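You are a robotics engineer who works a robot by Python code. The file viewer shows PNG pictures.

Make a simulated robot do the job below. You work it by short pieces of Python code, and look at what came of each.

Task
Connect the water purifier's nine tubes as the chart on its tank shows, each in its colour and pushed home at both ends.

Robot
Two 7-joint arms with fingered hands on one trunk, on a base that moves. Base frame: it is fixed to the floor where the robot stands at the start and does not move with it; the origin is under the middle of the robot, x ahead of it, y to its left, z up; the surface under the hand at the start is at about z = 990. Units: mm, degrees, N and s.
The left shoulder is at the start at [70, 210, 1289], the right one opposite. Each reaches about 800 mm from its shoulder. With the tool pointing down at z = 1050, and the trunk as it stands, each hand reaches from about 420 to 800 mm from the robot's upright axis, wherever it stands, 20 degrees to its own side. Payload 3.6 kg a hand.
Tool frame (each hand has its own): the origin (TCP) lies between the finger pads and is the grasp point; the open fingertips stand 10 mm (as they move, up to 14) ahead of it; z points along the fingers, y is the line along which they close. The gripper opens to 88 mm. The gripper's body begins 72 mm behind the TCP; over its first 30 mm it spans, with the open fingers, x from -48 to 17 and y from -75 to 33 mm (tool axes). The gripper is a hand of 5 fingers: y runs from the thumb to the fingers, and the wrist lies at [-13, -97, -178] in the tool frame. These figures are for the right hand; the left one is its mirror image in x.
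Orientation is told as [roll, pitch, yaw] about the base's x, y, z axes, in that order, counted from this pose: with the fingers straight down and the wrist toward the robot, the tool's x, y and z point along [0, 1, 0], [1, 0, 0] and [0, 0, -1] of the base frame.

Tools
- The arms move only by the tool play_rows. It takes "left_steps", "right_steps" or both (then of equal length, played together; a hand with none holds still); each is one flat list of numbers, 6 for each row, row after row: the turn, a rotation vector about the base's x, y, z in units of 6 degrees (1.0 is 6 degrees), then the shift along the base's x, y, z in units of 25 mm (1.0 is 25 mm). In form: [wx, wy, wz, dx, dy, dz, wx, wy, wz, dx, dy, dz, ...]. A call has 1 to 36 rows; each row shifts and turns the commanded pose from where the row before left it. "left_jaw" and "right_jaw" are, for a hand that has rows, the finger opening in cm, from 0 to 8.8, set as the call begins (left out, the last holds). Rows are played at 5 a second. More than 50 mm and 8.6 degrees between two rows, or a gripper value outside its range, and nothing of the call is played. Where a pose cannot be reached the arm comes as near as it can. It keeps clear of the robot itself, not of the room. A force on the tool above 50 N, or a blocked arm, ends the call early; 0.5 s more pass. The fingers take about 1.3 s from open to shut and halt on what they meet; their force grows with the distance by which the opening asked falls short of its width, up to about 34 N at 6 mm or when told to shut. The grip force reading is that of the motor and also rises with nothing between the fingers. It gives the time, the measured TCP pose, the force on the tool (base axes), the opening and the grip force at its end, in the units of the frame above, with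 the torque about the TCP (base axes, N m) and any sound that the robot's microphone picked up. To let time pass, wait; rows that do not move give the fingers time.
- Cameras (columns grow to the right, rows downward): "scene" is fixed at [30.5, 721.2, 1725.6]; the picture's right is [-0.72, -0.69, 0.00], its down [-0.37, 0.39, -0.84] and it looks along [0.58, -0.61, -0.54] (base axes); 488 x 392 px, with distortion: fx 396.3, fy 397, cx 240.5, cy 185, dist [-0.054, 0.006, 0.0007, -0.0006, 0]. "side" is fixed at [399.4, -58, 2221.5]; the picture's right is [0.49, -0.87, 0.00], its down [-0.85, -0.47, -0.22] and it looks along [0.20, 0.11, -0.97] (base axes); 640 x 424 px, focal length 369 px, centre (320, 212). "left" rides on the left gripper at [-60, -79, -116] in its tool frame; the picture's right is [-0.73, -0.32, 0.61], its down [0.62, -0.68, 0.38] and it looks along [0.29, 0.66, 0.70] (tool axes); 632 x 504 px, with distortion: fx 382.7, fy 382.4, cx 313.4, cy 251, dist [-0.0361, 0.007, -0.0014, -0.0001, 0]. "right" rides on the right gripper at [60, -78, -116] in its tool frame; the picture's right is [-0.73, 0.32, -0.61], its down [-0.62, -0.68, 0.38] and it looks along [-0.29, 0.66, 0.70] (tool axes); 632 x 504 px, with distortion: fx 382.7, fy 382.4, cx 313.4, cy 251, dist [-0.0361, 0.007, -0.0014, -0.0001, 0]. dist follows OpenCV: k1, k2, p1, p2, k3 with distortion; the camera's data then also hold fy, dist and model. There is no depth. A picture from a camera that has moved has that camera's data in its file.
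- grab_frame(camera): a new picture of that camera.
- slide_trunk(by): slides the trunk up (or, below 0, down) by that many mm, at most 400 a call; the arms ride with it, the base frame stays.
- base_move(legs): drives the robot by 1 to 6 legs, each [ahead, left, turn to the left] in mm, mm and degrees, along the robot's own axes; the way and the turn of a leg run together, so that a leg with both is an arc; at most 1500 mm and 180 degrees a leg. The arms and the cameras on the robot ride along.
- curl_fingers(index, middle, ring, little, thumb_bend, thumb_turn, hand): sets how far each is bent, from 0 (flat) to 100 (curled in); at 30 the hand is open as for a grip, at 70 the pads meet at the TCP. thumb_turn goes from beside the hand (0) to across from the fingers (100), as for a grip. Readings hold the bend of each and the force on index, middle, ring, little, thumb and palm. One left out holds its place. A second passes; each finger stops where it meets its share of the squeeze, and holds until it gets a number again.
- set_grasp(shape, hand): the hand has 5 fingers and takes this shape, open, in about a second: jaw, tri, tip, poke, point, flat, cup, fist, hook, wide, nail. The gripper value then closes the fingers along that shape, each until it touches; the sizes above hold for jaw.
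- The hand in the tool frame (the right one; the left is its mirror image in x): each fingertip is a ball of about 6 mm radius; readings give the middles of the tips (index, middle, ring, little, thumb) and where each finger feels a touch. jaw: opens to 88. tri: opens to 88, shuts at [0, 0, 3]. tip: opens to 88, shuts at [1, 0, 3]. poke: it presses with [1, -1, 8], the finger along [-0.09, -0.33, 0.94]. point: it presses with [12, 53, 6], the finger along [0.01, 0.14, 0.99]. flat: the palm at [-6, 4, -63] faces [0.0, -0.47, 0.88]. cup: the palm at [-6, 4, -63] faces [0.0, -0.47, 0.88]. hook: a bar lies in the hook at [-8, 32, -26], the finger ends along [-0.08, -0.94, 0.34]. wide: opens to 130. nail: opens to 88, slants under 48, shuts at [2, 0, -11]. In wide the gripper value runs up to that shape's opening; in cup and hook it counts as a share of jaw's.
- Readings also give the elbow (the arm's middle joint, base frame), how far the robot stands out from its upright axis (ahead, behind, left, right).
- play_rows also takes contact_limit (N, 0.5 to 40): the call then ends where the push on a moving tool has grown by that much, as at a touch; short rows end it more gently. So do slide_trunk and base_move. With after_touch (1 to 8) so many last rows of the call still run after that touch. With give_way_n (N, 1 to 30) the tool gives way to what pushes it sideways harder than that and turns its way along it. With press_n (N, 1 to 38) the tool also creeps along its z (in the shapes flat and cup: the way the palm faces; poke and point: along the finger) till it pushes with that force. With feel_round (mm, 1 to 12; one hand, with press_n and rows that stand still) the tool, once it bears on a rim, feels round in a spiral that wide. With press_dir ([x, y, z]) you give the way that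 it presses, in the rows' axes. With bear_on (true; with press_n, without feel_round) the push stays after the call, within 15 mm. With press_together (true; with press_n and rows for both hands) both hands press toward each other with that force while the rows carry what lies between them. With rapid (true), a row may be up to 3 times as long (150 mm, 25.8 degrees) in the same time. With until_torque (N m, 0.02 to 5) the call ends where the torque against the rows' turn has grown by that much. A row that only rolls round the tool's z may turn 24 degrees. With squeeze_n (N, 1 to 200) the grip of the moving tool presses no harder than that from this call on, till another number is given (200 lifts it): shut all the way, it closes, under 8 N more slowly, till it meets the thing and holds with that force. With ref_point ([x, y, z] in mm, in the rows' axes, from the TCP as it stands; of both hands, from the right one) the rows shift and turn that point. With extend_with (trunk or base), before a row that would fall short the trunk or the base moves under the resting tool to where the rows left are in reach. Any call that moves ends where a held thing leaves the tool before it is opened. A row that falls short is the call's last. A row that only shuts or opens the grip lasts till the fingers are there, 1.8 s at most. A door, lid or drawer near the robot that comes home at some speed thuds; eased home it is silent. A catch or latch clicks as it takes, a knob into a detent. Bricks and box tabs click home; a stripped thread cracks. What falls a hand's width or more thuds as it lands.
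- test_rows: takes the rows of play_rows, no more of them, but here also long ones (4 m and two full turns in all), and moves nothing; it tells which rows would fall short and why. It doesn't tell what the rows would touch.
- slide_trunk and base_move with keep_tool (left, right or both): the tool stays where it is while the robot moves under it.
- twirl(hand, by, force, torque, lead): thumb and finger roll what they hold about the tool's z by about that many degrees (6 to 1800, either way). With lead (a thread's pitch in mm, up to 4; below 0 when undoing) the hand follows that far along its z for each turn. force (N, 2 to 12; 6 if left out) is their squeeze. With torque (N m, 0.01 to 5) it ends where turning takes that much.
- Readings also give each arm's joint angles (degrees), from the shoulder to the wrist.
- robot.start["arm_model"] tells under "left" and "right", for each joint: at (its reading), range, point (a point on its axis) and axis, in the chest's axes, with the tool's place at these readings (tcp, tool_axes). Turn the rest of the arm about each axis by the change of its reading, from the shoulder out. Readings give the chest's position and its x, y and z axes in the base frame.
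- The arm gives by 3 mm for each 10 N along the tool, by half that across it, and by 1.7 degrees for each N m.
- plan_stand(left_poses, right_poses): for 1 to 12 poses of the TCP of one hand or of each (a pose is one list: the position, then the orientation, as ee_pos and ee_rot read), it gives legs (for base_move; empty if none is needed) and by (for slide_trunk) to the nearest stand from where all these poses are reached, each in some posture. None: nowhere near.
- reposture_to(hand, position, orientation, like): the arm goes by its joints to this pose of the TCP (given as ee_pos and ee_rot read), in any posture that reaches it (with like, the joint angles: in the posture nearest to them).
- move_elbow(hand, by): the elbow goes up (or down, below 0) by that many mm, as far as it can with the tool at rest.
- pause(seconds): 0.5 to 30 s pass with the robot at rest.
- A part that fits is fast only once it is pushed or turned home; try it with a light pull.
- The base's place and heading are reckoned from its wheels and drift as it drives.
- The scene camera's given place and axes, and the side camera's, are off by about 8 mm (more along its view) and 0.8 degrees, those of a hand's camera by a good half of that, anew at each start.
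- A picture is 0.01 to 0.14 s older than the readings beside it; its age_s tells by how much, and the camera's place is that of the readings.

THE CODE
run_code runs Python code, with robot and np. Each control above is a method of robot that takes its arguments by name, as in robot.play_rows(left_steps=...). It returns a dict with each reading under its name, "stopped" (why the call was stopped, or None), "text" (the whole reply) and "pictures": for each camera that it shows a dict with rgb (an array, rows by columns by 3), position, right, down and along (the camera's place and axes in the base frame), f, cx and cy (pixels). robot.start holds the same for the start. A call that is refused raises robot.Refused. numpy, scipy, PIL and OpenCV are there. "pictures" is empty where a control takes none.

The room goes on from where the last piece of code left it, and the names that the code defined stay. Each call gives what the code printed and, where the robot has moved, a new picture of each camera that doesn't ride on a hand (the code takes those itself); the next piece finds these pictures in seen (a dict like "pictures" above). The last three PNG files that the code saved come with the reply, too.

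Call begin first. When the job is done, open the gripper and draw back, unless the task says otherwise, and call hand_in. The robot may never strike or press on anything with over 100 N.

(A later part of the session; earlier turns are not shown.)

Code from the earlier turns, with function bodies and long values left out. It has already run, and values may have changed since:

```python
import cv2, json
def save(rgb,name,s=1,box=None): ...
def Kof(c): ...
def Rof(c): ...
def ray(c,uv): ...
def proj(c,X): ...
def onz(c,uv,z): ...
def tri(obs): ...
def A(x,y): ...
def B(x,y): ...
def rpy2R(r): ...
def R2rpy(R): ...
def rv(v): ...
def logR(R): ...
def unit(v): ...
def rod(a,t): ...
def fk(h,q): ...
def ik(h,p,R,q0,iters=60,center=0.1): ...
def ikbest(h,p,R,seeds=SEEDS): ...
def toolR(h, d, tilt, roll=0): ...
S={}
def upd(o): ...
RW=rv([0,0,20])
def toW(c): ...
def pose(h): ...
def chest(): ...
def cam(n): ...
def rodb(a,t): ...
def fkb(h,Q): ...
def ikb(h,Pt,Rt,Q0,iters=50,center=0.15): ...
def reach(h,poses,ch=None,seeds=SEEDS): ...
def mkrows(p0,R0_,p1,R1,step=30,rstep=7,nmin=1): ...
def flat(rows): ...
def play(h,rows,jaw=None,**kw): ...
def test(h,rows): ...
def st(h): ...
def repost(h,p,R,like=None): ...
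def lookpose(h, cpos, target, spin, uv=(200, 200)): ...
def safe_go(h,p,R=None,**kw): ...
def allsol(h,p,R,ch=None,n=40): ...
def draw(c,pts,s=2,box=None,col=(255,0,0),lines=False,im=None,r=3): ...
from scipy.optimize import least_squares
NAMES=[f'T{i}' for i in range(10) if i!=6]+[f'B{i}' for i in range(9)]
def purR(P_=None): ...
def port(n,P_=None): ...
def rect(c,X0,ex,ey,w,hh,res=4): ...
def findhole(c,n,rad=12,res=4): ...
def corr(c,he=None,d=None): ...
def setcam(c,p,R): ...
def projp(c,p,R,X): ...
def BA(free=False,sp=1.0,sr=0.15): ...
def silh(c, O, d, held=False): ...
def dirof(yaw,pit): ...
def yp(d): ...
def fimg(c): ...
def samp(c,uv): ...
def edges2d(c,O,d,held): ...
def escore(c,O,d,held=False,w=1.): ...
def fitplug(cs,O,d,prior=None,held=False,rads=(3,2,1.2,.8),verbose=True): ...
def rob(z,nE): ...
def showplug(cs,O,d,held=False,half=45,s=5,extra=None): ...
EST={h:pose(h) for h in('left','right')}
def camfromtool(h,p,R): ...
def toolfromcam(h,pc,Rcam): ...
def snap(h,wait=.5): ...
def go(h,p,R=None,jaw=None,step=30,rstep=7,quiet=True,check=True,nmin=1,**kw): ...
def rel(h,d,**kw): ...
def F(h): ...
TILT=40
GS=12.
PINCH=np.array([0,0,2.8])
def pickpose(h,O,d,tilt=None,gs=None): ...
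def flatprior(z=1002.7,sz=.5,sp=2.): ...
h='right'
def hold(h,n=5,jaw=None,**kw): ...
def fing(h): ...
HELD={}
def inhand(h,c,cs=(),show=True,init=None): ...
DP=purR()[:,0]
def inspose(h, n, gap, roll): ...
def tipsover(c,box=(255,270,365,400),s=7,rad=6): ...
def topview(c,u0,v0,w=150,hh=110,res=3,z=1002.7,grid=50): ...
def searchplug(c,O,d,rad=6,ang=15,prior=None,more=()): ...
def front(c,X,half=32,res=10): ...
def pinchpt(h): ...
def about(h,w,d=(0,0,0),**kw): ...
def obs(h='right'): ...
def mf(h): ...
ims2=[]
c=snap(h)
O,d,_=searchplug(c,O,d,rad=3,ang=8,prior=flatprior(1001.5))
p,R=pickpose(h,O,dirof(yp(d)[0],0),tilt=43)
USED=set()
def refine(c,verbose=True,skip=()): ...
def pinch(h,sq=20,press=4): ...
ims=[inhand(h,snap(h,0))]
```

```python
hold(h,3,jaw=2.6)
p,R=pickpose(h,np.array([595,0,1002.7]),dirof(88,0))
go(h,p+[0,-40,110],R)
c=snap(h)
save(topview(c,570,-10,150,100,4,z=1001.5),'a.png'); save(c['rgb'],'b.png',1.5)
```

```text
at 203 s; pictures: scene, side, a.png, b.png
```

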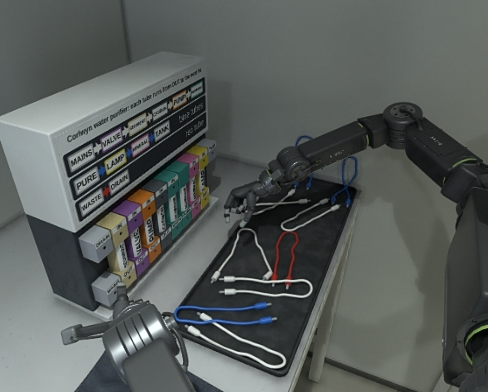

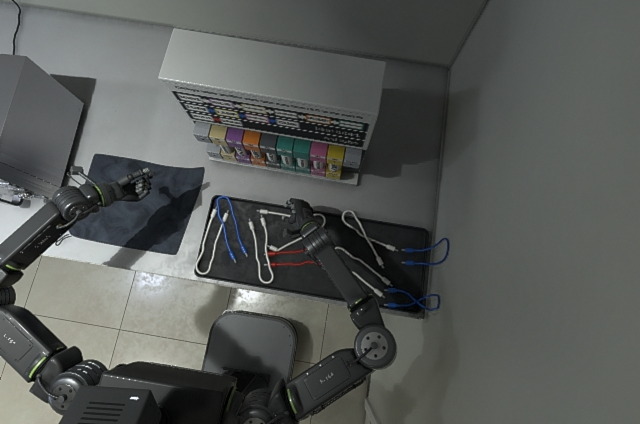

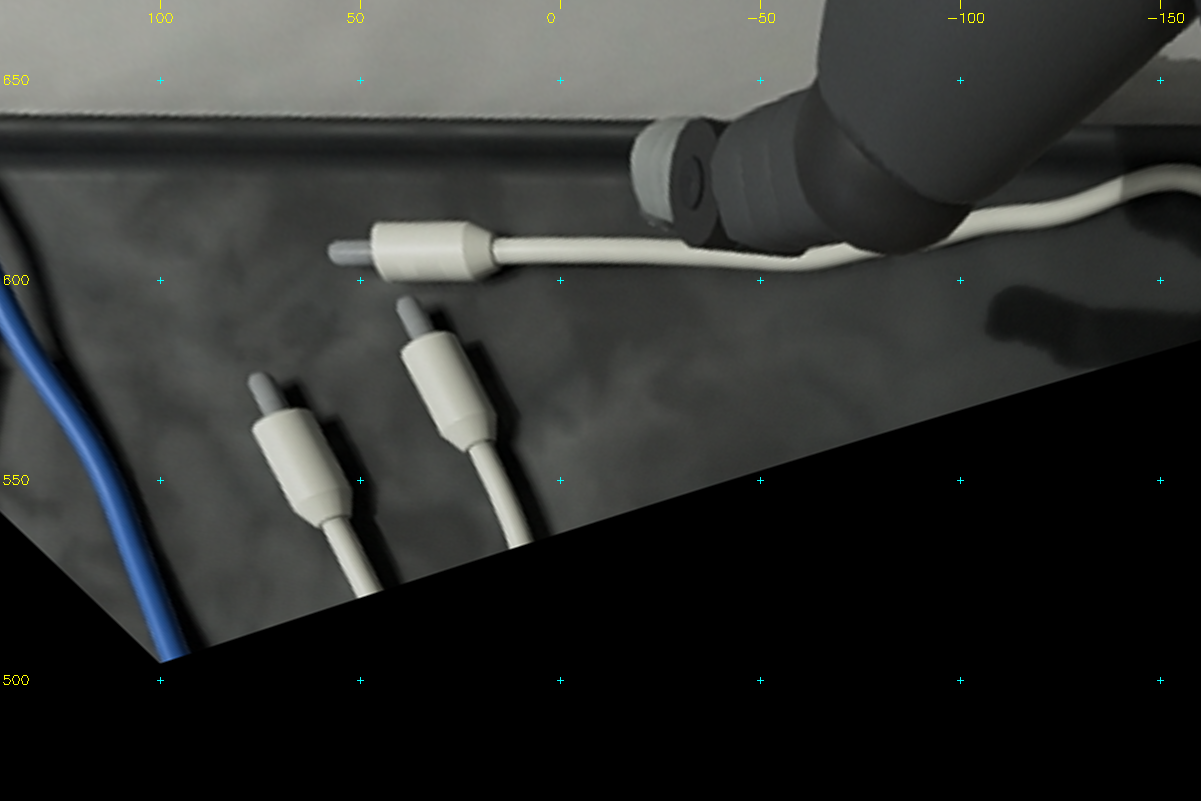

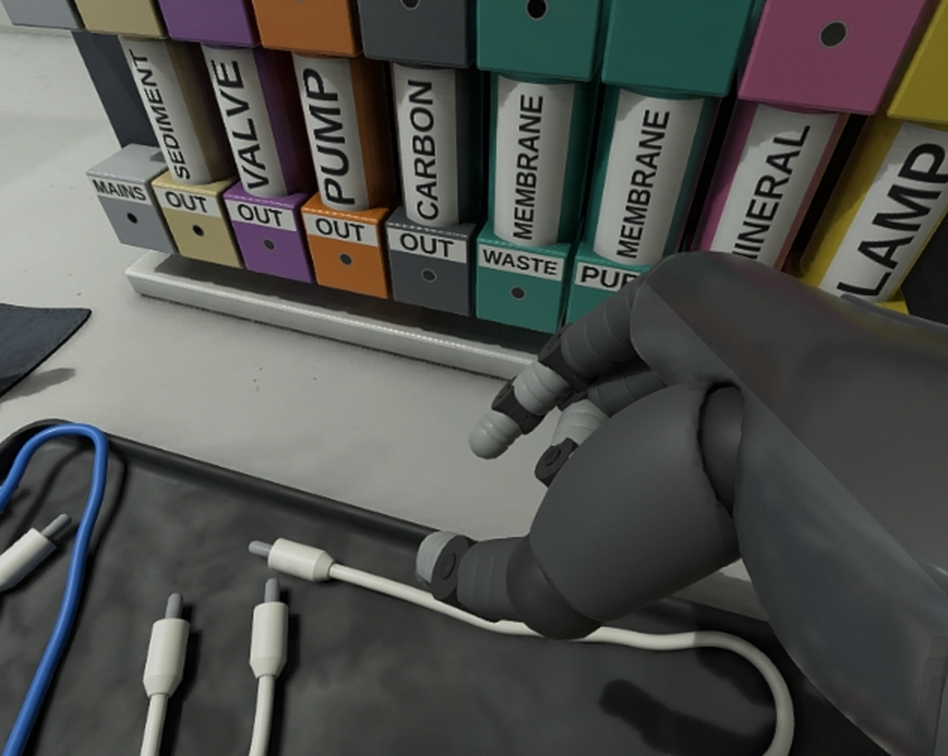

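```python
O2,d2=np.array([583.2,33.8,1001.5]),dirof(27,0)
p,R=pickpose('right',O2,d2,tilt=43)
for cu in (0,-60,-120):
  for cv in (108,200):
    print(cu,cv,[int(reach('right',[(p,R)],ch=(np.array([cu,cv,cz]),np.eye(3)))[0][0]) for cz in (1200,1289,1350,1400)],
     [[int(x) for x in reach('right',[(np.array([742,20,1062]),toolR('right',DP,38,r)) for r in (0,30,60,90)],ch=(np.array([cu,cv,cz]),np.eye(3)))[0]] for cz in (1200,1289,1400)])
for q,m,e in allsol('right',p,R)[:3]: print('   ',np.round(q),round(m),np.round(e))
print(test('right',mkrows(*EST['right'],p+[0,0,30],R))['text'])
```

```text
0 108 [4, 7, 13, 18] [[1, -14, 13, 35], [-9, 10, 18, 39], [-44, 16, 29, 9]]
0 200 [1, 10, 16, 24] [[3, 1, 29, 34], [6, 10, 30, 42], [-8, 18, 31, -10]]
-60 108 [1, 10, 14, 19] [[-63, -42, -21, -17], [-72, -47, -22, -30], [-99, -62, -50, -66]]
-60 200 [3, 12, 19, 26] [[-39, -21, -18, -23], [-42, -27, -24, -40], [-72, -50, -52, -76]]
-120 108 [5, 12, 18, 22] [[-126, -110, -83, -84], [-127, -116, -88, -105], [-156, -128, -119, -134]]
-120 200 [8, 16, 23, 29] [[-97, -83, -89, -92], [-104, -91, -99, -104], [-127, -120, -126, -135]]
    [ 11. -13. -18. 105. 140.  73. -90.] 8 [ 153.  -22. 1009.]
    [ 11. -11. -20. 105. -39. -75.  92.] 6 [ 157.  -32. 1008.]
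    [ 102.   12. -137.  105. -142.   76.   14.] 5 [ 373. -146. 1335.]
every row is in reach
right fingertips at the last pose, as now bent (base frame): [[542.0, 210.0, 1031.0], [503.0, 201.0, 1056.0], [490.0, 192.0, 1052.0], [482.0, 184.0, 1049.0], [513.0, 237.0, 1031.0]]
at 203 s; pictures: scene, side
```

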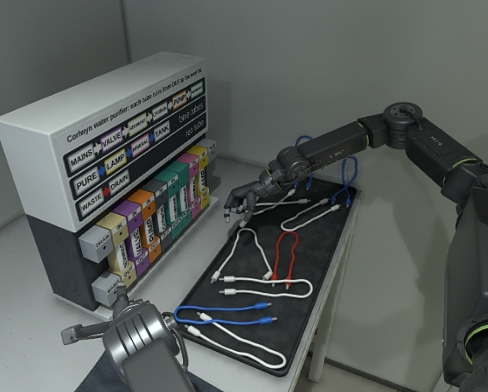

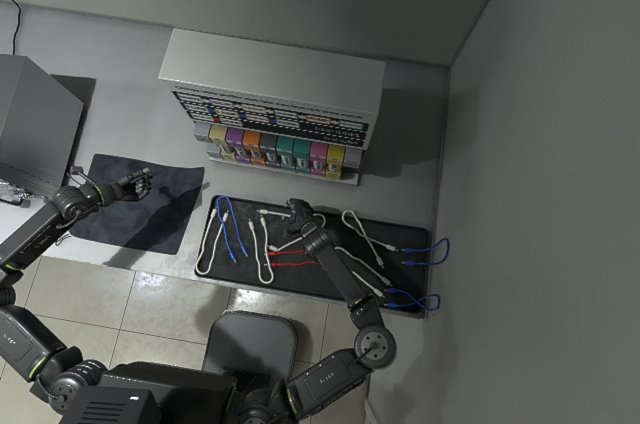

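```python
upd(robot.slide_trunk(by=75)); EST={k:pose(k) for k in EST}
def approach(h,O,d,tilt=43,zf=1001.5,jaw=2.0,search=5,gs=None):
    p,R=pickpose(h,O,dirof(yp(d)[0],0),tilt=tilt,gs=gs)
    go(h,p+[0,0,20]-dirof(yp(d)[0],0)*25,R,step=20,jaw=2.6)
    c=snap(h); O,d,inl=searchplug(c,O,d,rad=search,ang=8,prior=flatprior(zf)); a1=showplug([c],O,d)
    if inl<.6: save(a1,'a.png'); raise RuntimeError('poor fit')
    p,R=pickpose(h,O,dirof(yp(d)[0],0),tilt=tilt,gs=gs)
    go(h,p+[0,0,16],R,step=12,jaw=jaw)
    go(h,p+[0,0,6],R,step=4,contact_limit=3)
    c=snap(h); O,d,inl=fitplug([c],O,d,flatprior(zf),rads=(2,1.2,.8))
    p,R=pickpose(h,O,dirof(yp(d)[0],0),tilt=tilt,gs=gs)
    go(h,p+[0,0,3],R,step=2)
    o=go(h,p+[0,0,-3],R,step=1,contact_limit=2)
    print('down',EST[h][0]-p,S.get(h+'_touch'))
    c=snap(h); O,d,inl=fitplug([c],O,d,flatprior(zf),rads=(2,1.2,.8))
    return O,d,np.hstack([a1,showplug([c],O,d)])
go(h,p+[-20,-10,100],R,quiet=False)
O,d,im=approach(h,O2,dirof(27,2))
st(h); save(im,'a.png')
```

```text
go right err [0.04 0.71 0.65] rot [ 0.32 -0.18  0.4 ] q [ 104.   18. -134.  113. -143.   81.   13.]
plug O [ 583.29   33.96 1002.16] yaw,pitch [29.   4.7] inliers 0.95
plug O [ 582.19   33.54 1002.24] yaw,pitch [28.9  4.1] inliers 0.84
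STOPPED: stopped in row 5 (right hand): the force on the tool changed by as much as was asked; the commanded pose now lies on the row's line, as far along as the tool got
down [ 1.52 -0.29  0.01] [None, None, None, None, [-3.1, -19.1, 8.9]]
plug O [ 583.98   34.43 1002.01] yaw,pitch [29.   4.2] inliers 0.93
right p [ 571.1    26.79 1004.2 ] q [  89.   12. -138.   96. -152.   75.   15.] elb [ 371.53 -147.89 1343.9 ] F [0.29 0.21 1.8 ] open 20.3 grip 0.0
at 215 s; pictures: scene, side, a.png
```

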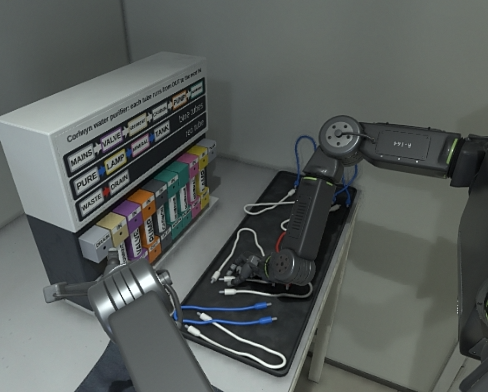

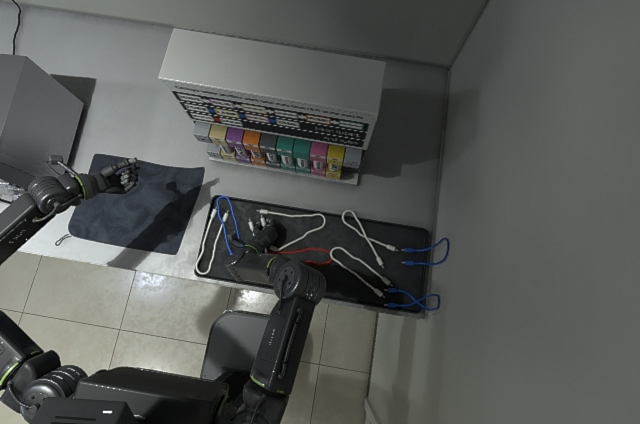

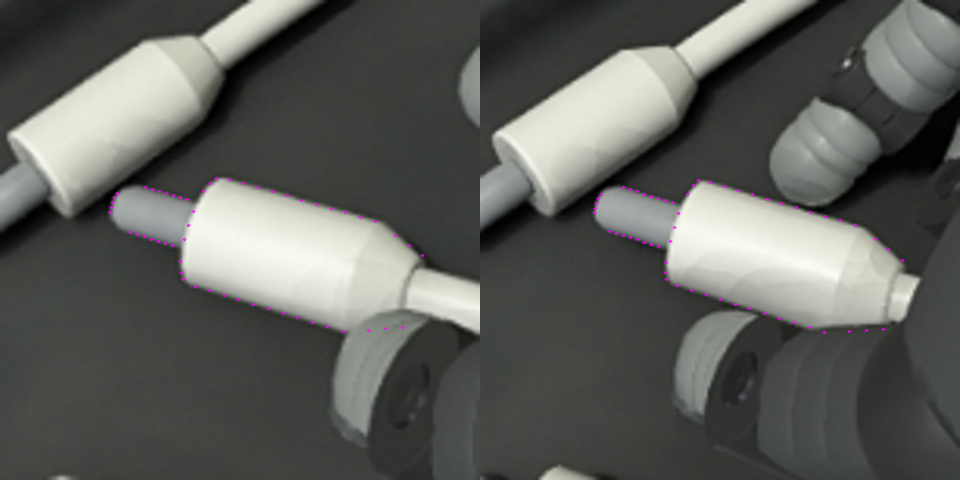

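```python
def offw(h):
    Ot,dt=HELD[h]; v=Ot-PINCH; e=v-(v@dt)*dt; return np.linalg.norm(e[[0,2]])*np.sign(e[2])
pinch(h)
ims=[]
def ob(lbl,h='right'):
    print(lbl,S['time'],S[h+'_finger forces'][0],S[h+'_finger forces'][4],S.get(h+'_touch'),S[h+'_moment']); ims.append(cv2.resize(inhand(h,snap(h,0)),(380,380)))
    if offw(h)>3.2: raise RuntimeError('creep')
def tile(ims,n=5):
    ims=list(ims)
    while len(ims)%n: ims.append(ims[0]*0)
    return np.vstack([np.hstack(ims[i:i+n]) for i in range(0,len(ims),n)])
try:
    ob('start')
    about(h,[0,0,0],[0,0,35],step=12); ob('lift')
    about(h,[0,0,0],[50,10,0],step=12); ob('fwd')
    for k in range(4):
        about(h,dirof(29,0)*10,rstep=3.4); ob('roll')
except RuntimeError as e: print(str(e)[:100])
save(tile(ims,4),'a.png')
```

```text
open 4.5 grip 20.2 ff [24.9, 0.1, 0.0, 0.1, 25.3, 0.0] tips [1.1, 7.6, 4.0] [1.1, -12.2, 2.7] F [-2.3  -0.76  8.3 ]
open 4.3 grip 9.0 ff [9.8, 0.1, 0.0, 0.0, 9.8, 0.1] tips [2.2, 8.7, 4.3] [0.3, -12.5, 2.4] F [0.55 0.33 1.  ]
start 219.2 9.8 9.8 [[2.0, 4.6, 4.4], None, None, None, [0.2, -7.6, 3.2]] [0.01, 0.02, 0.0]
in hand: O [ 7.89 -1.32 15.26] tilt 44.4 side -5.2 grip s 14.4 off [-2.37 -0.    2.43] inl 0.82
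creep
at 219 s; pictures: scene, side, a.png
```

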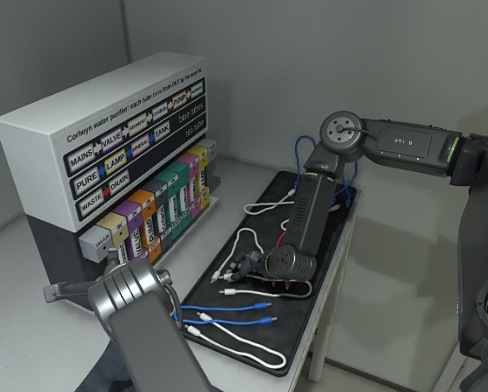

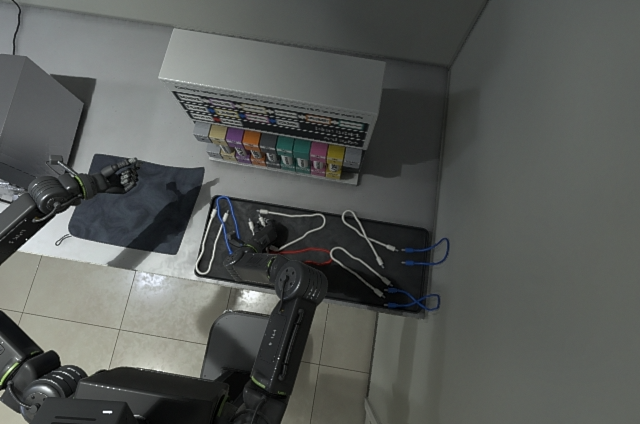

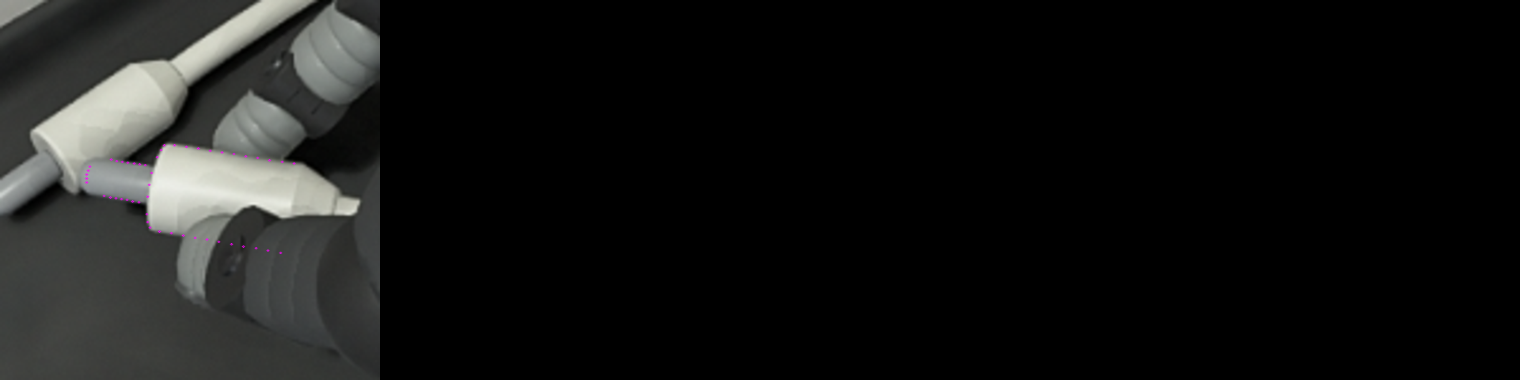

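```python
PC={}
def inhand(h,c,cs=(),init=None,verbose=True):
    p,R=c['tp'],c['tR']; s=1 if h=='right' else -1
    pts_=[c['tips'][0],c['tips'][4]]; t=S.get(h+'_touch')
    if t and t[0] and t[4]: pts_+=[t[0],t[4]]
    pc=np.mean(pts_,0); PC[h]=pc
    if init is None: init=HELD.get(h)
    if init is None:
        t=np.radians(TILT); dt=np.array([s*np.cos(t),0,np.sin(t)]); init=(pc+GS*dt,dt)
    def prior(O,d):
        Ot=R.T@(O-p); dt=R.T@d; g=Ot-((Ot-pc)@dt)*dt
        return [(g[1]-pc[1])/.3,np.degrees(dt[1])/2.]
    best=None
    for dth in (0,-10,10):
        Ry=rv([0,dth,0]); Ot=pc+Ry@(init[0]-pc); dt=Ry@init[1]
        r=fitplug([c]+list(cs),p+R@Ot,R@dt,prior,held=True,verbose=False)
        if best is None or r[2]>best[2]+.02: best=r
        if best[2]>.78: break
    O,d,inl=best; Ot=R.T@(O-p); dt=R.T@d; HELD[h]=(Ot,dt)
    v=Ot-pc; gs=v@dt
    if verbose: print('  in hand: O',Ot,'tilt %.1f side %.1f'%(np.degrees(np.arctan2(dt[2],s*dt[0])),np.degrees(np.arcsin(dt[1]))),'grip s %.1f'%gs,'out %.1f'%offw(h),'pc',pc,'inl %.2f'%inl)
    return showplug([c]+list(cs),O,d,True)
def offw(h):
    Ot,dt=HELD[h]; v=Ot-PC[h]; e=v-(v@dt)*dt; return np.linalg.norm(e[[0,2]])*np.sign(e[2])
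ims=[]
try:
    ob('start')
    about(h,[0,0,0],[0,0,35],step=12); ob('lift')
    about(h,[0,0,0],[50,10,0],step=12); ob('fwd')
    for k in range(4):
        about(h,dirof(29,0)*10,rstep=3.4); ob('roll')
except RuntimeError as e: print(str(e)[:100])
save(tile(ims,4),'a.png')
```

```text
start 219.2 9.8 9.8 [[2.0, 4.6, 4.4], None, None, None, [0.2, -7.6, 3.2]] [0.01, 0.02, 0.0]
  in hand: O [ 8.71 -2.66 12.93] tilt 44.9 side -4.6 grip s 12.0 out 1.3 pc [ 1.18 -1.7   3.58] inl 0.78
lift 220.3 10.2 10.0 [[2.4, 4.7, 3.9], None, None, None, [1.0, -8.3, 3.5]] [-0.02, 0.0, -0.01]
  in hand: O [10.48 -3.19 11.8 ] tilt 36.6 side -7.1 grip s 12.0 out 1.4 pc [ 1.75 -1.6   3.6 ] inl 0.87
fwd 222.5 9.8 9.7 [[2.1, 5.2, 4.3], None, None, None, [1.7, -8.1, 3.4]] [0.03, 0.03, -0.01]
  in hand: O [11.17 -2.13 12.29] tilt 35.2 side -2.2 grip s 12.6 out 2.0 pc [ 2.02 -1.62  3.4 ] inl 0.81
roll 223.8 9.9 9.6 [[1.9, 4.9, 3.7], None, None, None, [2.2, -7.7, 4.4]] [0.03, 0.02, 0.0]
  in hand: O [11.16 -2.11 12.41] tilt 34.4 side -2.4 grip s 12.5 out 2.2 pc [ 2.1 -1.6  3.5] inl 0.81
roll 225.0 10.0 9.3 [[2.3, 5.1, 4.9], None, None, None, [1.8, -8.4, 3.9]] [-0.03, -0.02, 0.01]
  in hand: O [11.37 -2.36 11.8 ] tilt 34.6 side -2.9 grip s 12.3 out 1.4 pc [ 2.1  -1.73  3.68] inl 0.77
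roll 227.4 8.7 8.4 [[1.8, 5.1, 5.8], None, None, None, [1.7, -7.2, 4.0]] [0.0, 0.0, 0.0]
  in hand: O [10.24 -1.64 13.9 ] tilt 32.7 side -2.3 grip s 12.0 out 4.0 pc [ 2.27 -1.15  4.08] inl 0.69
creep
at 228 s; pictures: scene, side, a.png
```

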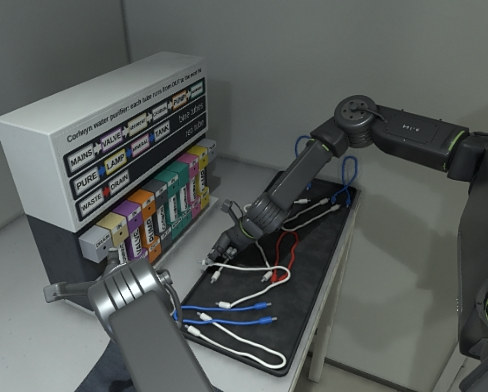

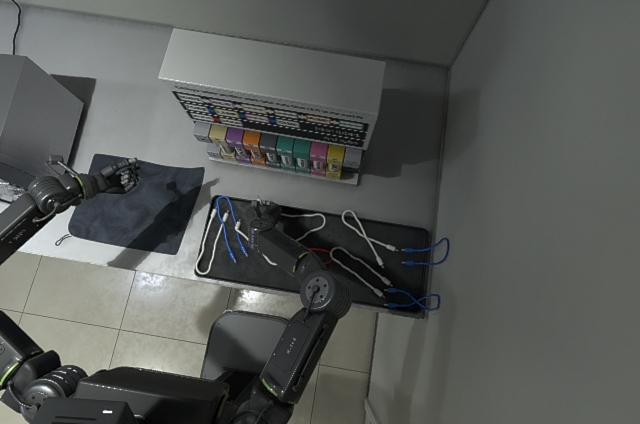

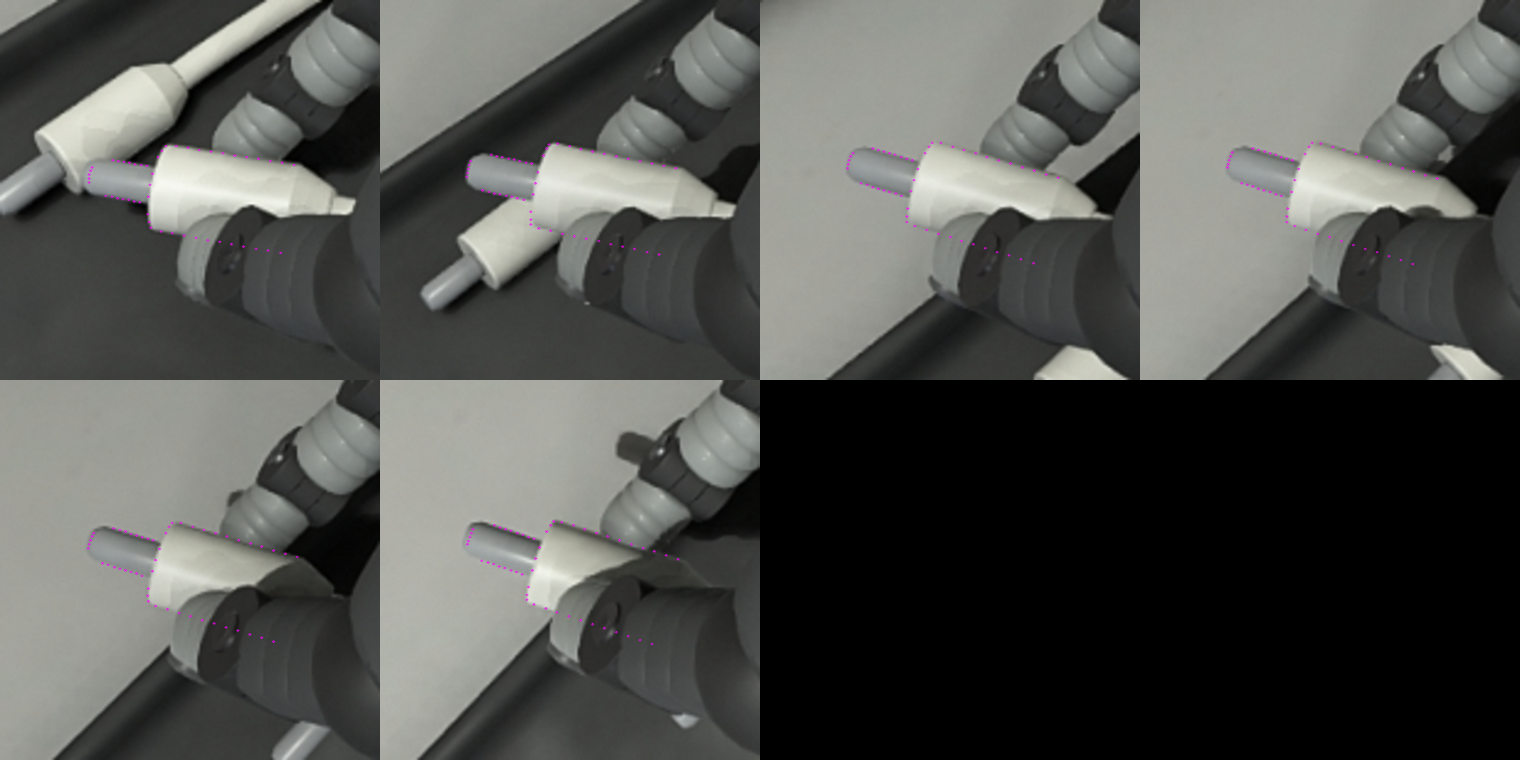

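```python
ims=[]
def avgw(h,n=12):
    Fs=[];Ms=[]
    for i in range(n):
        upd(robot.play_rows(**{h+'_steps':[0]*6})); Fs.append(RW.T@np.array(S[h+'_wrist_force'])); Ms.append(RW.T@np.array(S[h+'_moment']))
        if S['stopped']: break
    return np.mean(Fs,0),np.mean(Ms,0)*1000
try:
    about(h,dirof(29,0)*-25,rstep=5)
    print(S['time']); 
    p,R=pickpose(h,np.array([612,60,1001.5]),dirof(29,0),tilt=40)
    im=inhand(h,snap(h,0)); save(im,'a.png')
    c=snap(h,0); save(c['rgb'],'b.png',1.5)
except RuntimeError as e: print(str(e)[:100])
st(h); fing(h)
```

```text
STOPPED: stopped in row 1 (right hand): the held thing left the tool; the commanded pose is now the measured one
go right err [-0.46 -0.45 -0.72] rot [21.55 12.08 -0.19] q [  93.   25. -125.   90. -132.   44.   -2.]
stopped time: 228.7
left_ee_pos: [471.2, 522.7, 1306.9]
left_ee_rot: [-146.4, 89.9, 8.7]
left_wrist_
right p [ 621.25   37.37 1051.  ] q [  93.   25. -125.   90. -132.   44.   -2.] elb [ 354.55 -211.2  1368.4 ] F [-0.24 -0.66 -0.8 ] open 0.0 grip 12.7
open 0.0 grip 12.7 ff [0.0, 0.0, 0.0, 0.1, 0.0, 0.0] tips [1.2, 2.9, 2.7] [-0.1, -4.9, 2.9] F [-0.24 -0.66 -0.8 ]
at 229 s; pictures: scene, side
```

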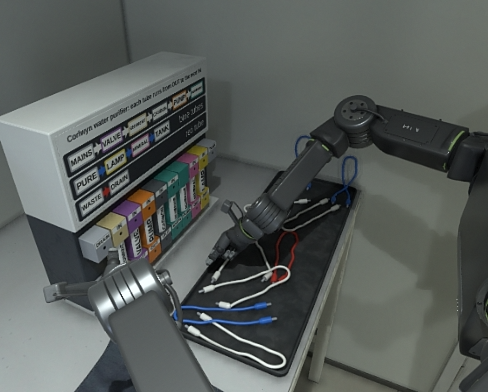

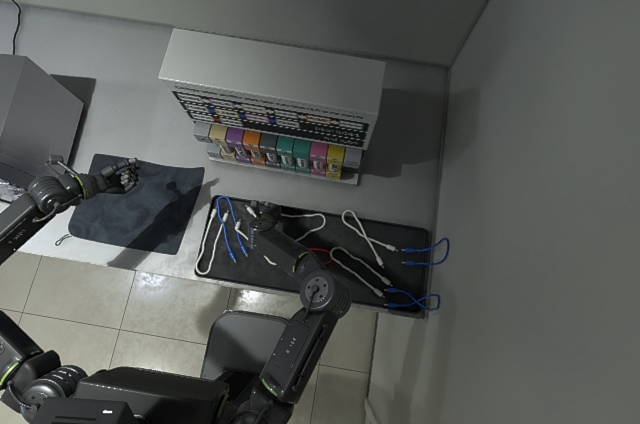

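```python
hold(h,3,jaw=2.6)
go(h,[560,0,1130],toolR(h,dirof(70,0),35,10))
c=snap(h)
save(topview(c,540,70,170,120,3.5,z=1001.5),'a.png'); save(c['rgb'],'b.png',1.5)
```

```text
at 233 s; pictures: scene, side, a.png, b.png
```

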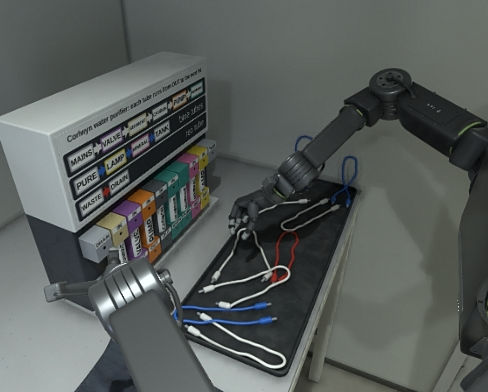

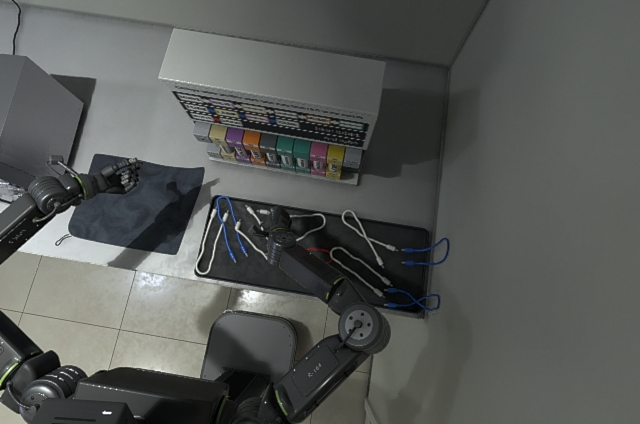

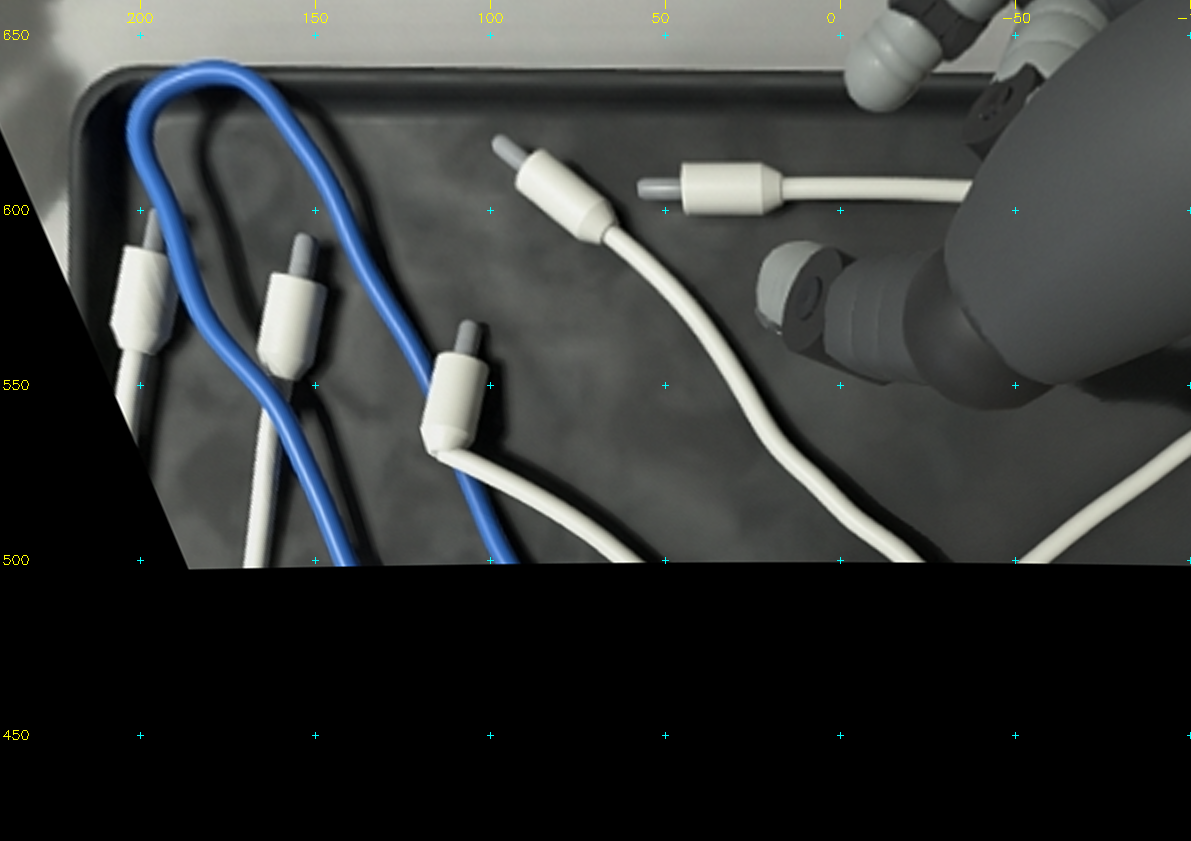

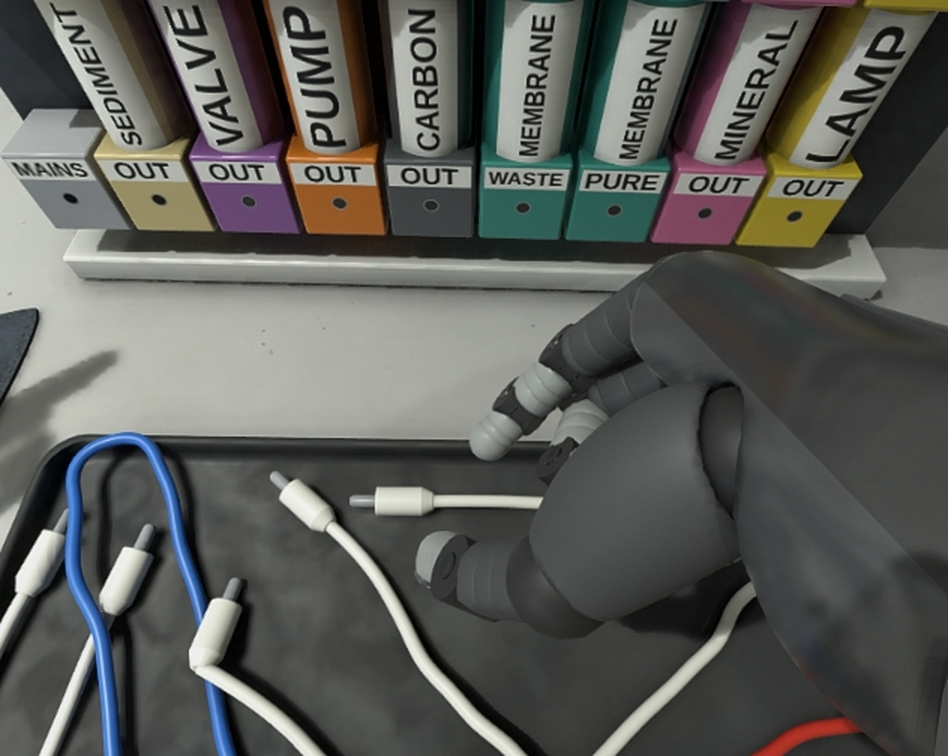

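```python
cp=[545,300,1090]
ps_=[lookpose('left',cp,[590,60,1030],s,(230,170)) for s in (120,150,180)]
s_,Q,E=reach('left',ps_); print(s_,[p for p,R in ps_])
p,R=ps_[1]
go('left',p+[0,60,90],R); go('left',p+[0,20,0],R,quiet=False)
O,d,im=approach(h,np.array([613,88,1001.5]),dirof(50,2))
cl=snap('left')
st(h); save(im,'a.png'); save(cl['rgb'],'b.png',1.5)
```

```text
[26.61 37.71 52.24] [array([ 505.9 ,  155.83, 1061.26]), array([ 517.92,  150.33, 1092.28]), array([ 543.78,  149.78, 1113.9 ])]
go left err [2.69 1.05 0.32] rot [ 0.1  -0.1   0.25] q [  41.   45.  -70.   85.  -20.   39. -102.]
plug O [ 612.08   87.74 1002.18] yaw,pitch [52.3  4.9] inliers 0.96
plug O [ 611.99   88.42 1002.3 ] yaw,pitch [52.4  4.9] inliers 0.81
STOPPED: stopped in row 6 (right hand): the force on the tool changed by as much as was asked; the commanded pose now lies on the row's line, as far along as the tool got
down [-0.38  0.52  0.75] [[1.8, 5.1, 5.8], None, None, None, [1.7, -7.2, 4.0]]
plug O [ 610.15   88.97 1001.91] yaw,pitch [52.1  3.6] inliers 0.83
right p [ 603.15   77.7  1005.2 ] q [  94.    7. -147.   89. -164.   51.   15.] elb [ 377.86 -121.99 1370.3 ] F [0.25 0.97 0.9 ] open 21.7 grip 0.1
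at 246 s; pictures: scene, side, a.png, b.png
```

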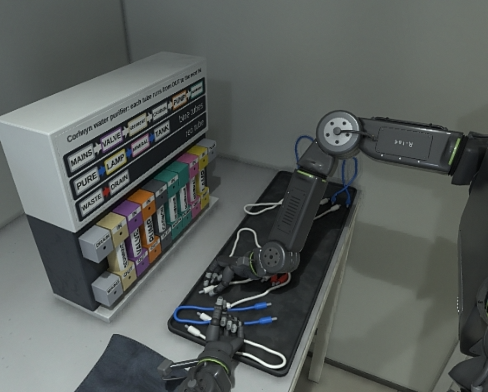

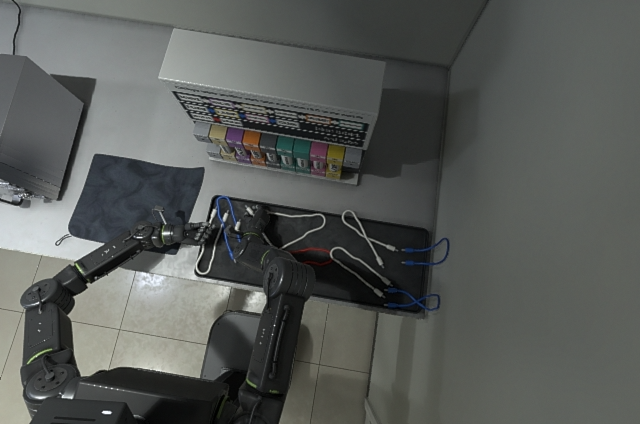

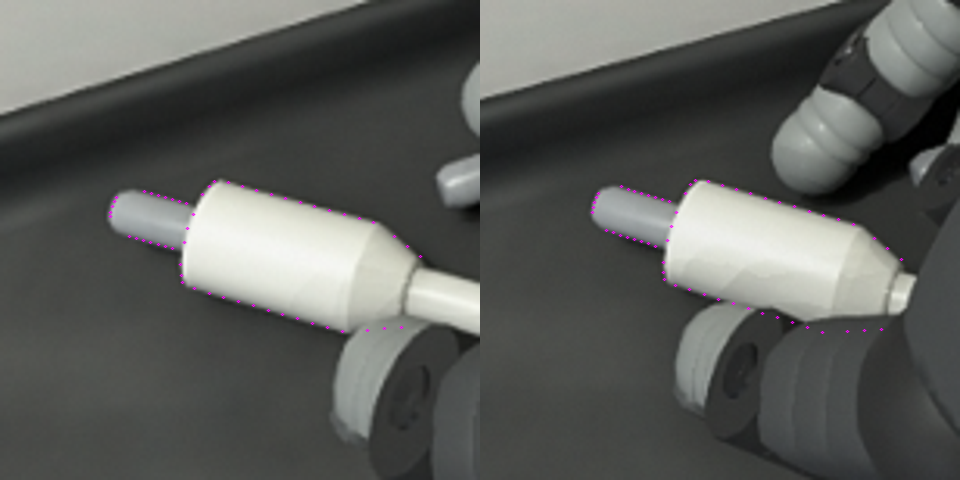

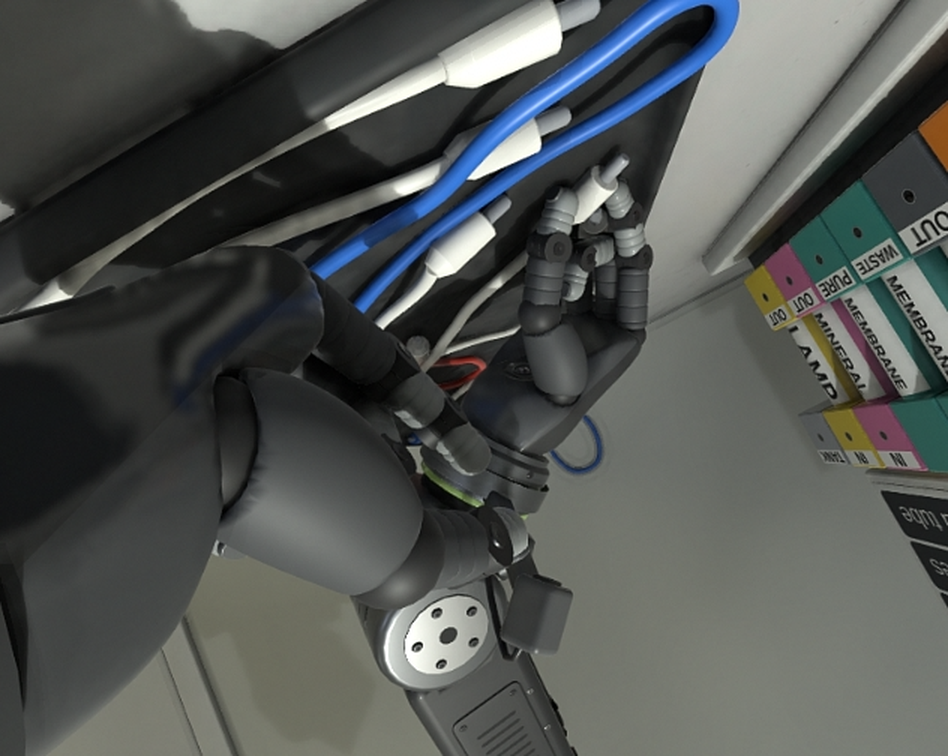

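```python
def upd(o):
    if 'time' in o:
        for k in ('left_touch','right_touch','heard'): S.pop(k,None)
    S.update({k:v for k,v in o.items() if k!='pictures'})
    if o.get('stopped'): print('STOPPED:',o['stopped'][:90])
    if 'heard' in o: print('HEARD',o['heard'])
    return o
dd=dirof(yp(d)[0],0); lat=np.cross([0,0,1.],dd)
pinch(h,sq=24)
ims=[];ims2=[]
def ob2(lbl,n=10):
    Fm,Mm=avgw(h,n); print(lbl,S['time'],'F along,lat,up',np.array([Fm@dd,Fm@lat,Fm[2]]),'M',np.array([Mm@dd,Mm@lat,Mm[2]]),S[h+'_finger forces'][0],S.get(h+'_touch'))
    ims.append(cv2.resize(inhand(h,snap(h,0)),(450,450))); ims2.append(front(snap('left',0),pinchpt(h)-dd*15,45,5)[:450,:450])
    if offw(h)>3.2: raise RuntimeError('creep')
try:
    about(h,[0,0,0],[0,0,33],step=12); ob2('lift')
    about(h,dd*10,rstep=3.4); ob2('10')
    about(h,dd*10,rstep=3.4); ob2('20')
    about(h,dd*-15,rstep=3.4); ob2('5')
except RuntimeError as e: print(str(e)[:100])
save(np.vstack([np.hstack(ims),np.hstack(ims2)]),'a.png')
```

```text
open 8.2 grip 24.6 ff [25.7, 0.0, 0.0, 0.1, 24.6, 0.0] tips [1.2, 10.5, 2.4] [1.9, -10.8, 2.7] F [-1.68 -1.41  6.9 ]
open 7.2 grip 24.2 ff [22.8, 0.0, 0.1, 0.0, 23.3, 0.1] tips [1.2, 10.5, 2.4] [-0.3, -8.9, 2.3] F [0.27 0.75 0.2 ]
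lift 259.2 F along,lat,up [-0.17 -0.06 -0.32] M [-5.35  3.53 -1.  ] 21.5 [[1.2, 7.1, 3.9], None, None, None, [2.1, -6.3, 2.4]]
  in hand: O [ 9.05  0.75 11.04] tilt 35.7 side 2.4 grip s 10.5 out 2.6 pc [2.05 0.25 2.75] inl 0.71
STOPPED: stopped in row 1 (right hand): the held thing left the tool; the commanded pose is now the
10 262.4 F along,lat,up [-0.68  0.31  0.  ] M [-11.19 -14.13  -5.  ] 0.0 None
  in hand: O [ 8.19 -2.04  7.26] tilt 45.0 side 0.8 grip s 12.8 out -1.7 pc [-2.05 -2.15 -0.6 ] inl 0.36
20 267.6 F along,lat,up [-0.1   0.07 -0.25] M [4.78 4.7  5.  ] 0.0 None
  in hand: O [11.25 -2.73  7.57] tilt 36.1 side 1.0 grip s 16.1 out 6.6 pc [ 2.1  -3.05 -7.25] inl 0.38
creep
at 268 s; pictures: scene, side, a.png
```

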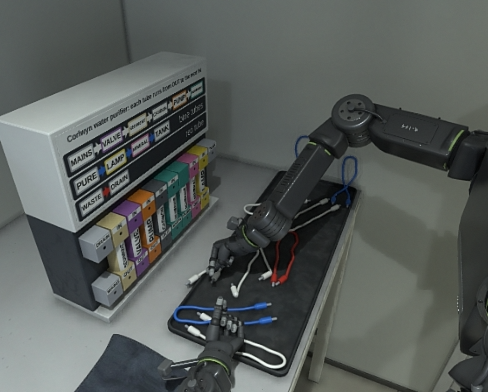

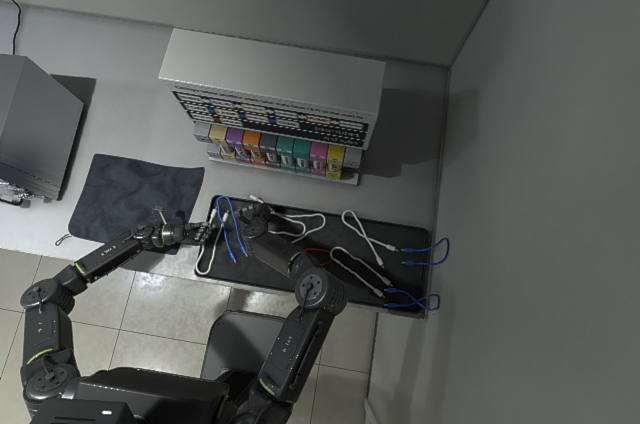

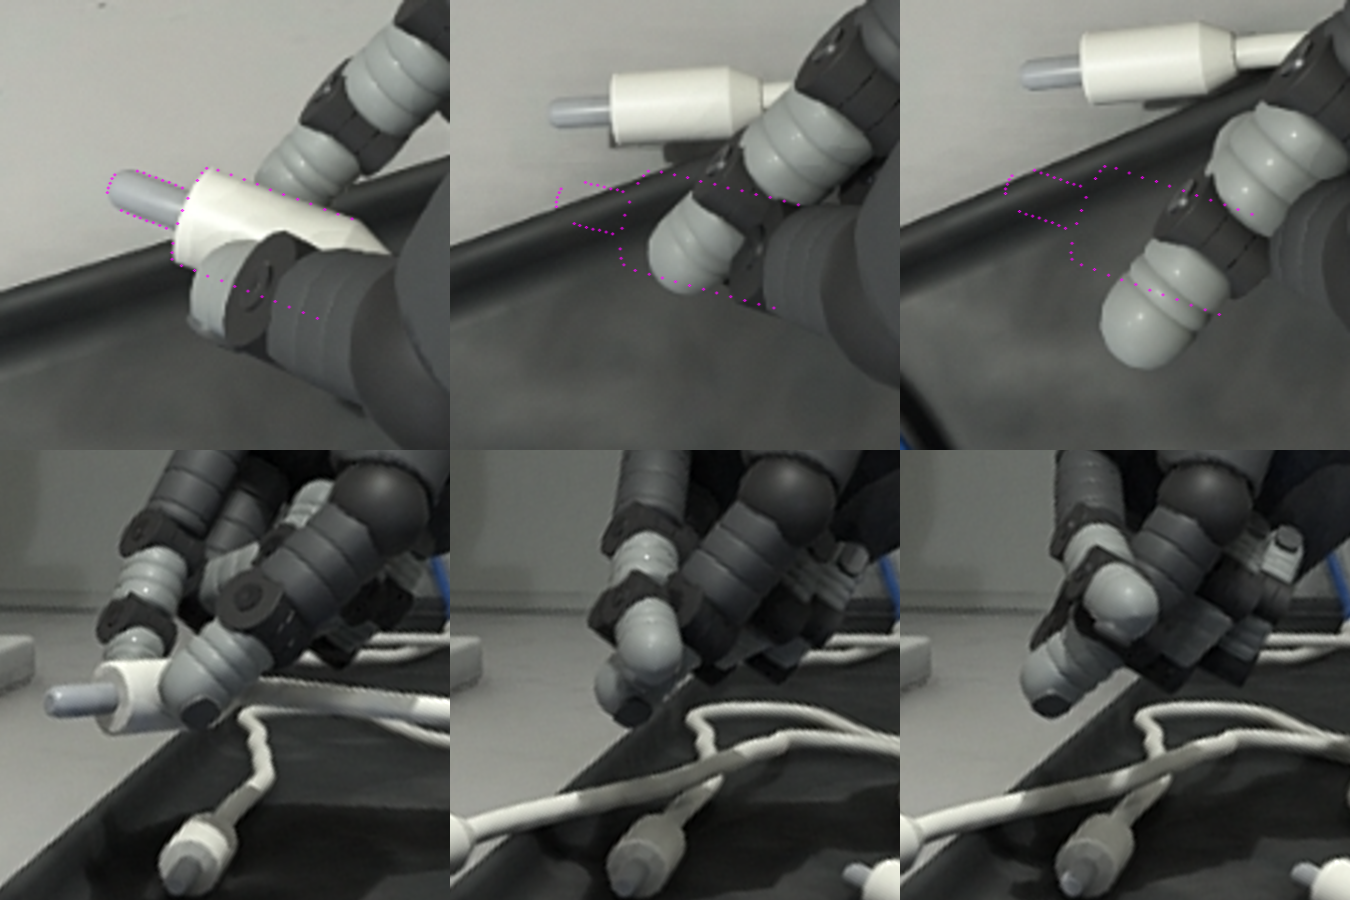

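```python
hold(h,5,jaw=2.0,squeeze_n=5)
rel('left',[0,60,90]); go('left',[620,380,1280],toolR('left',[1,0,0],45,90))
R=toolR(h,dirof(85,0),20,0)
go(h,[660,-10,1080],R); c=snap(h)
go(h,[680,-40,1015],R,step=15)
o=go(h,[680,-40,990],R,step=2,contact_limit=3); print(EST[h][0],S.get(h+'_touch'),pinchpt(h))
rel(h,[0,0,-2]); hold(h,3); print(mf(h))
for k in range(6):
    o=play(h,[list(np.r_[0,0,0,RW@np.array([0,-1.5,0])/25])]*2); print(F(h),S[h+'_finger forces'],S.get(h+'_touch'))
EST[h]=pose(h); rel(h,[0,0,60])
save(topview(c,600,50,170,120,3.5,z=1000),'a.png')
```

```text
STOPPED: stopped in row 10 (right hand): the force on the tool changed by as much as was asked; the
go right err [-0.29 -0.3  11.2 ] rot [ 0.08 -0.21 -0.1 ] q [  84.   27. -122.   62. -109.   19. -108.]
[ 679.71  -40.3  1001.2 ] [None, None, None, None, [-5.7, -18.1, 9.8]] [679.8  -39.35 998.57]
[-0.53 -0.12  5.25]
[0.14 1.55 3.5 ] [0.1, 0.0, 0.0, 0.1, 3.6, 0.0] [None, None, None, None, [-3.5, -18.0, 8.5]]
[-0.26  1.05  3.5 ] [0.0, 0.0, 0.0, 0.1, 4.0, 0.0] [None, None, None, None, [-4.3, -18.6, 8.6]]
[0.85 0.86 3.9 ] [0.0, 0.0, 0.0, 0.0, 3.9, 0.0] [None, None, None, None, [-4.9, -18.1, 9.1]]
[0.22 1.2  3.2 ] [0.0, 0.1, 0.0, 0.0, 3.5, 0.0] [None, None, None, None, [-5.3, -19.1, 9.4]]
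[0.57 1.28 4.4 ] [0.1, 0.1, 0.1, 0.1, 3.6, 0.1] [None, None, None, None, [-4.8, -18.5, 8.9]]
[-0.5   0.39  4.8 ] [0.1, 0.0, 0.0, 0.0, 4.3, 0.0] [None, None, None, None, [-3.9, -19.4, 10.0]]
at 289 s; pictures: scene, side, a.png
```

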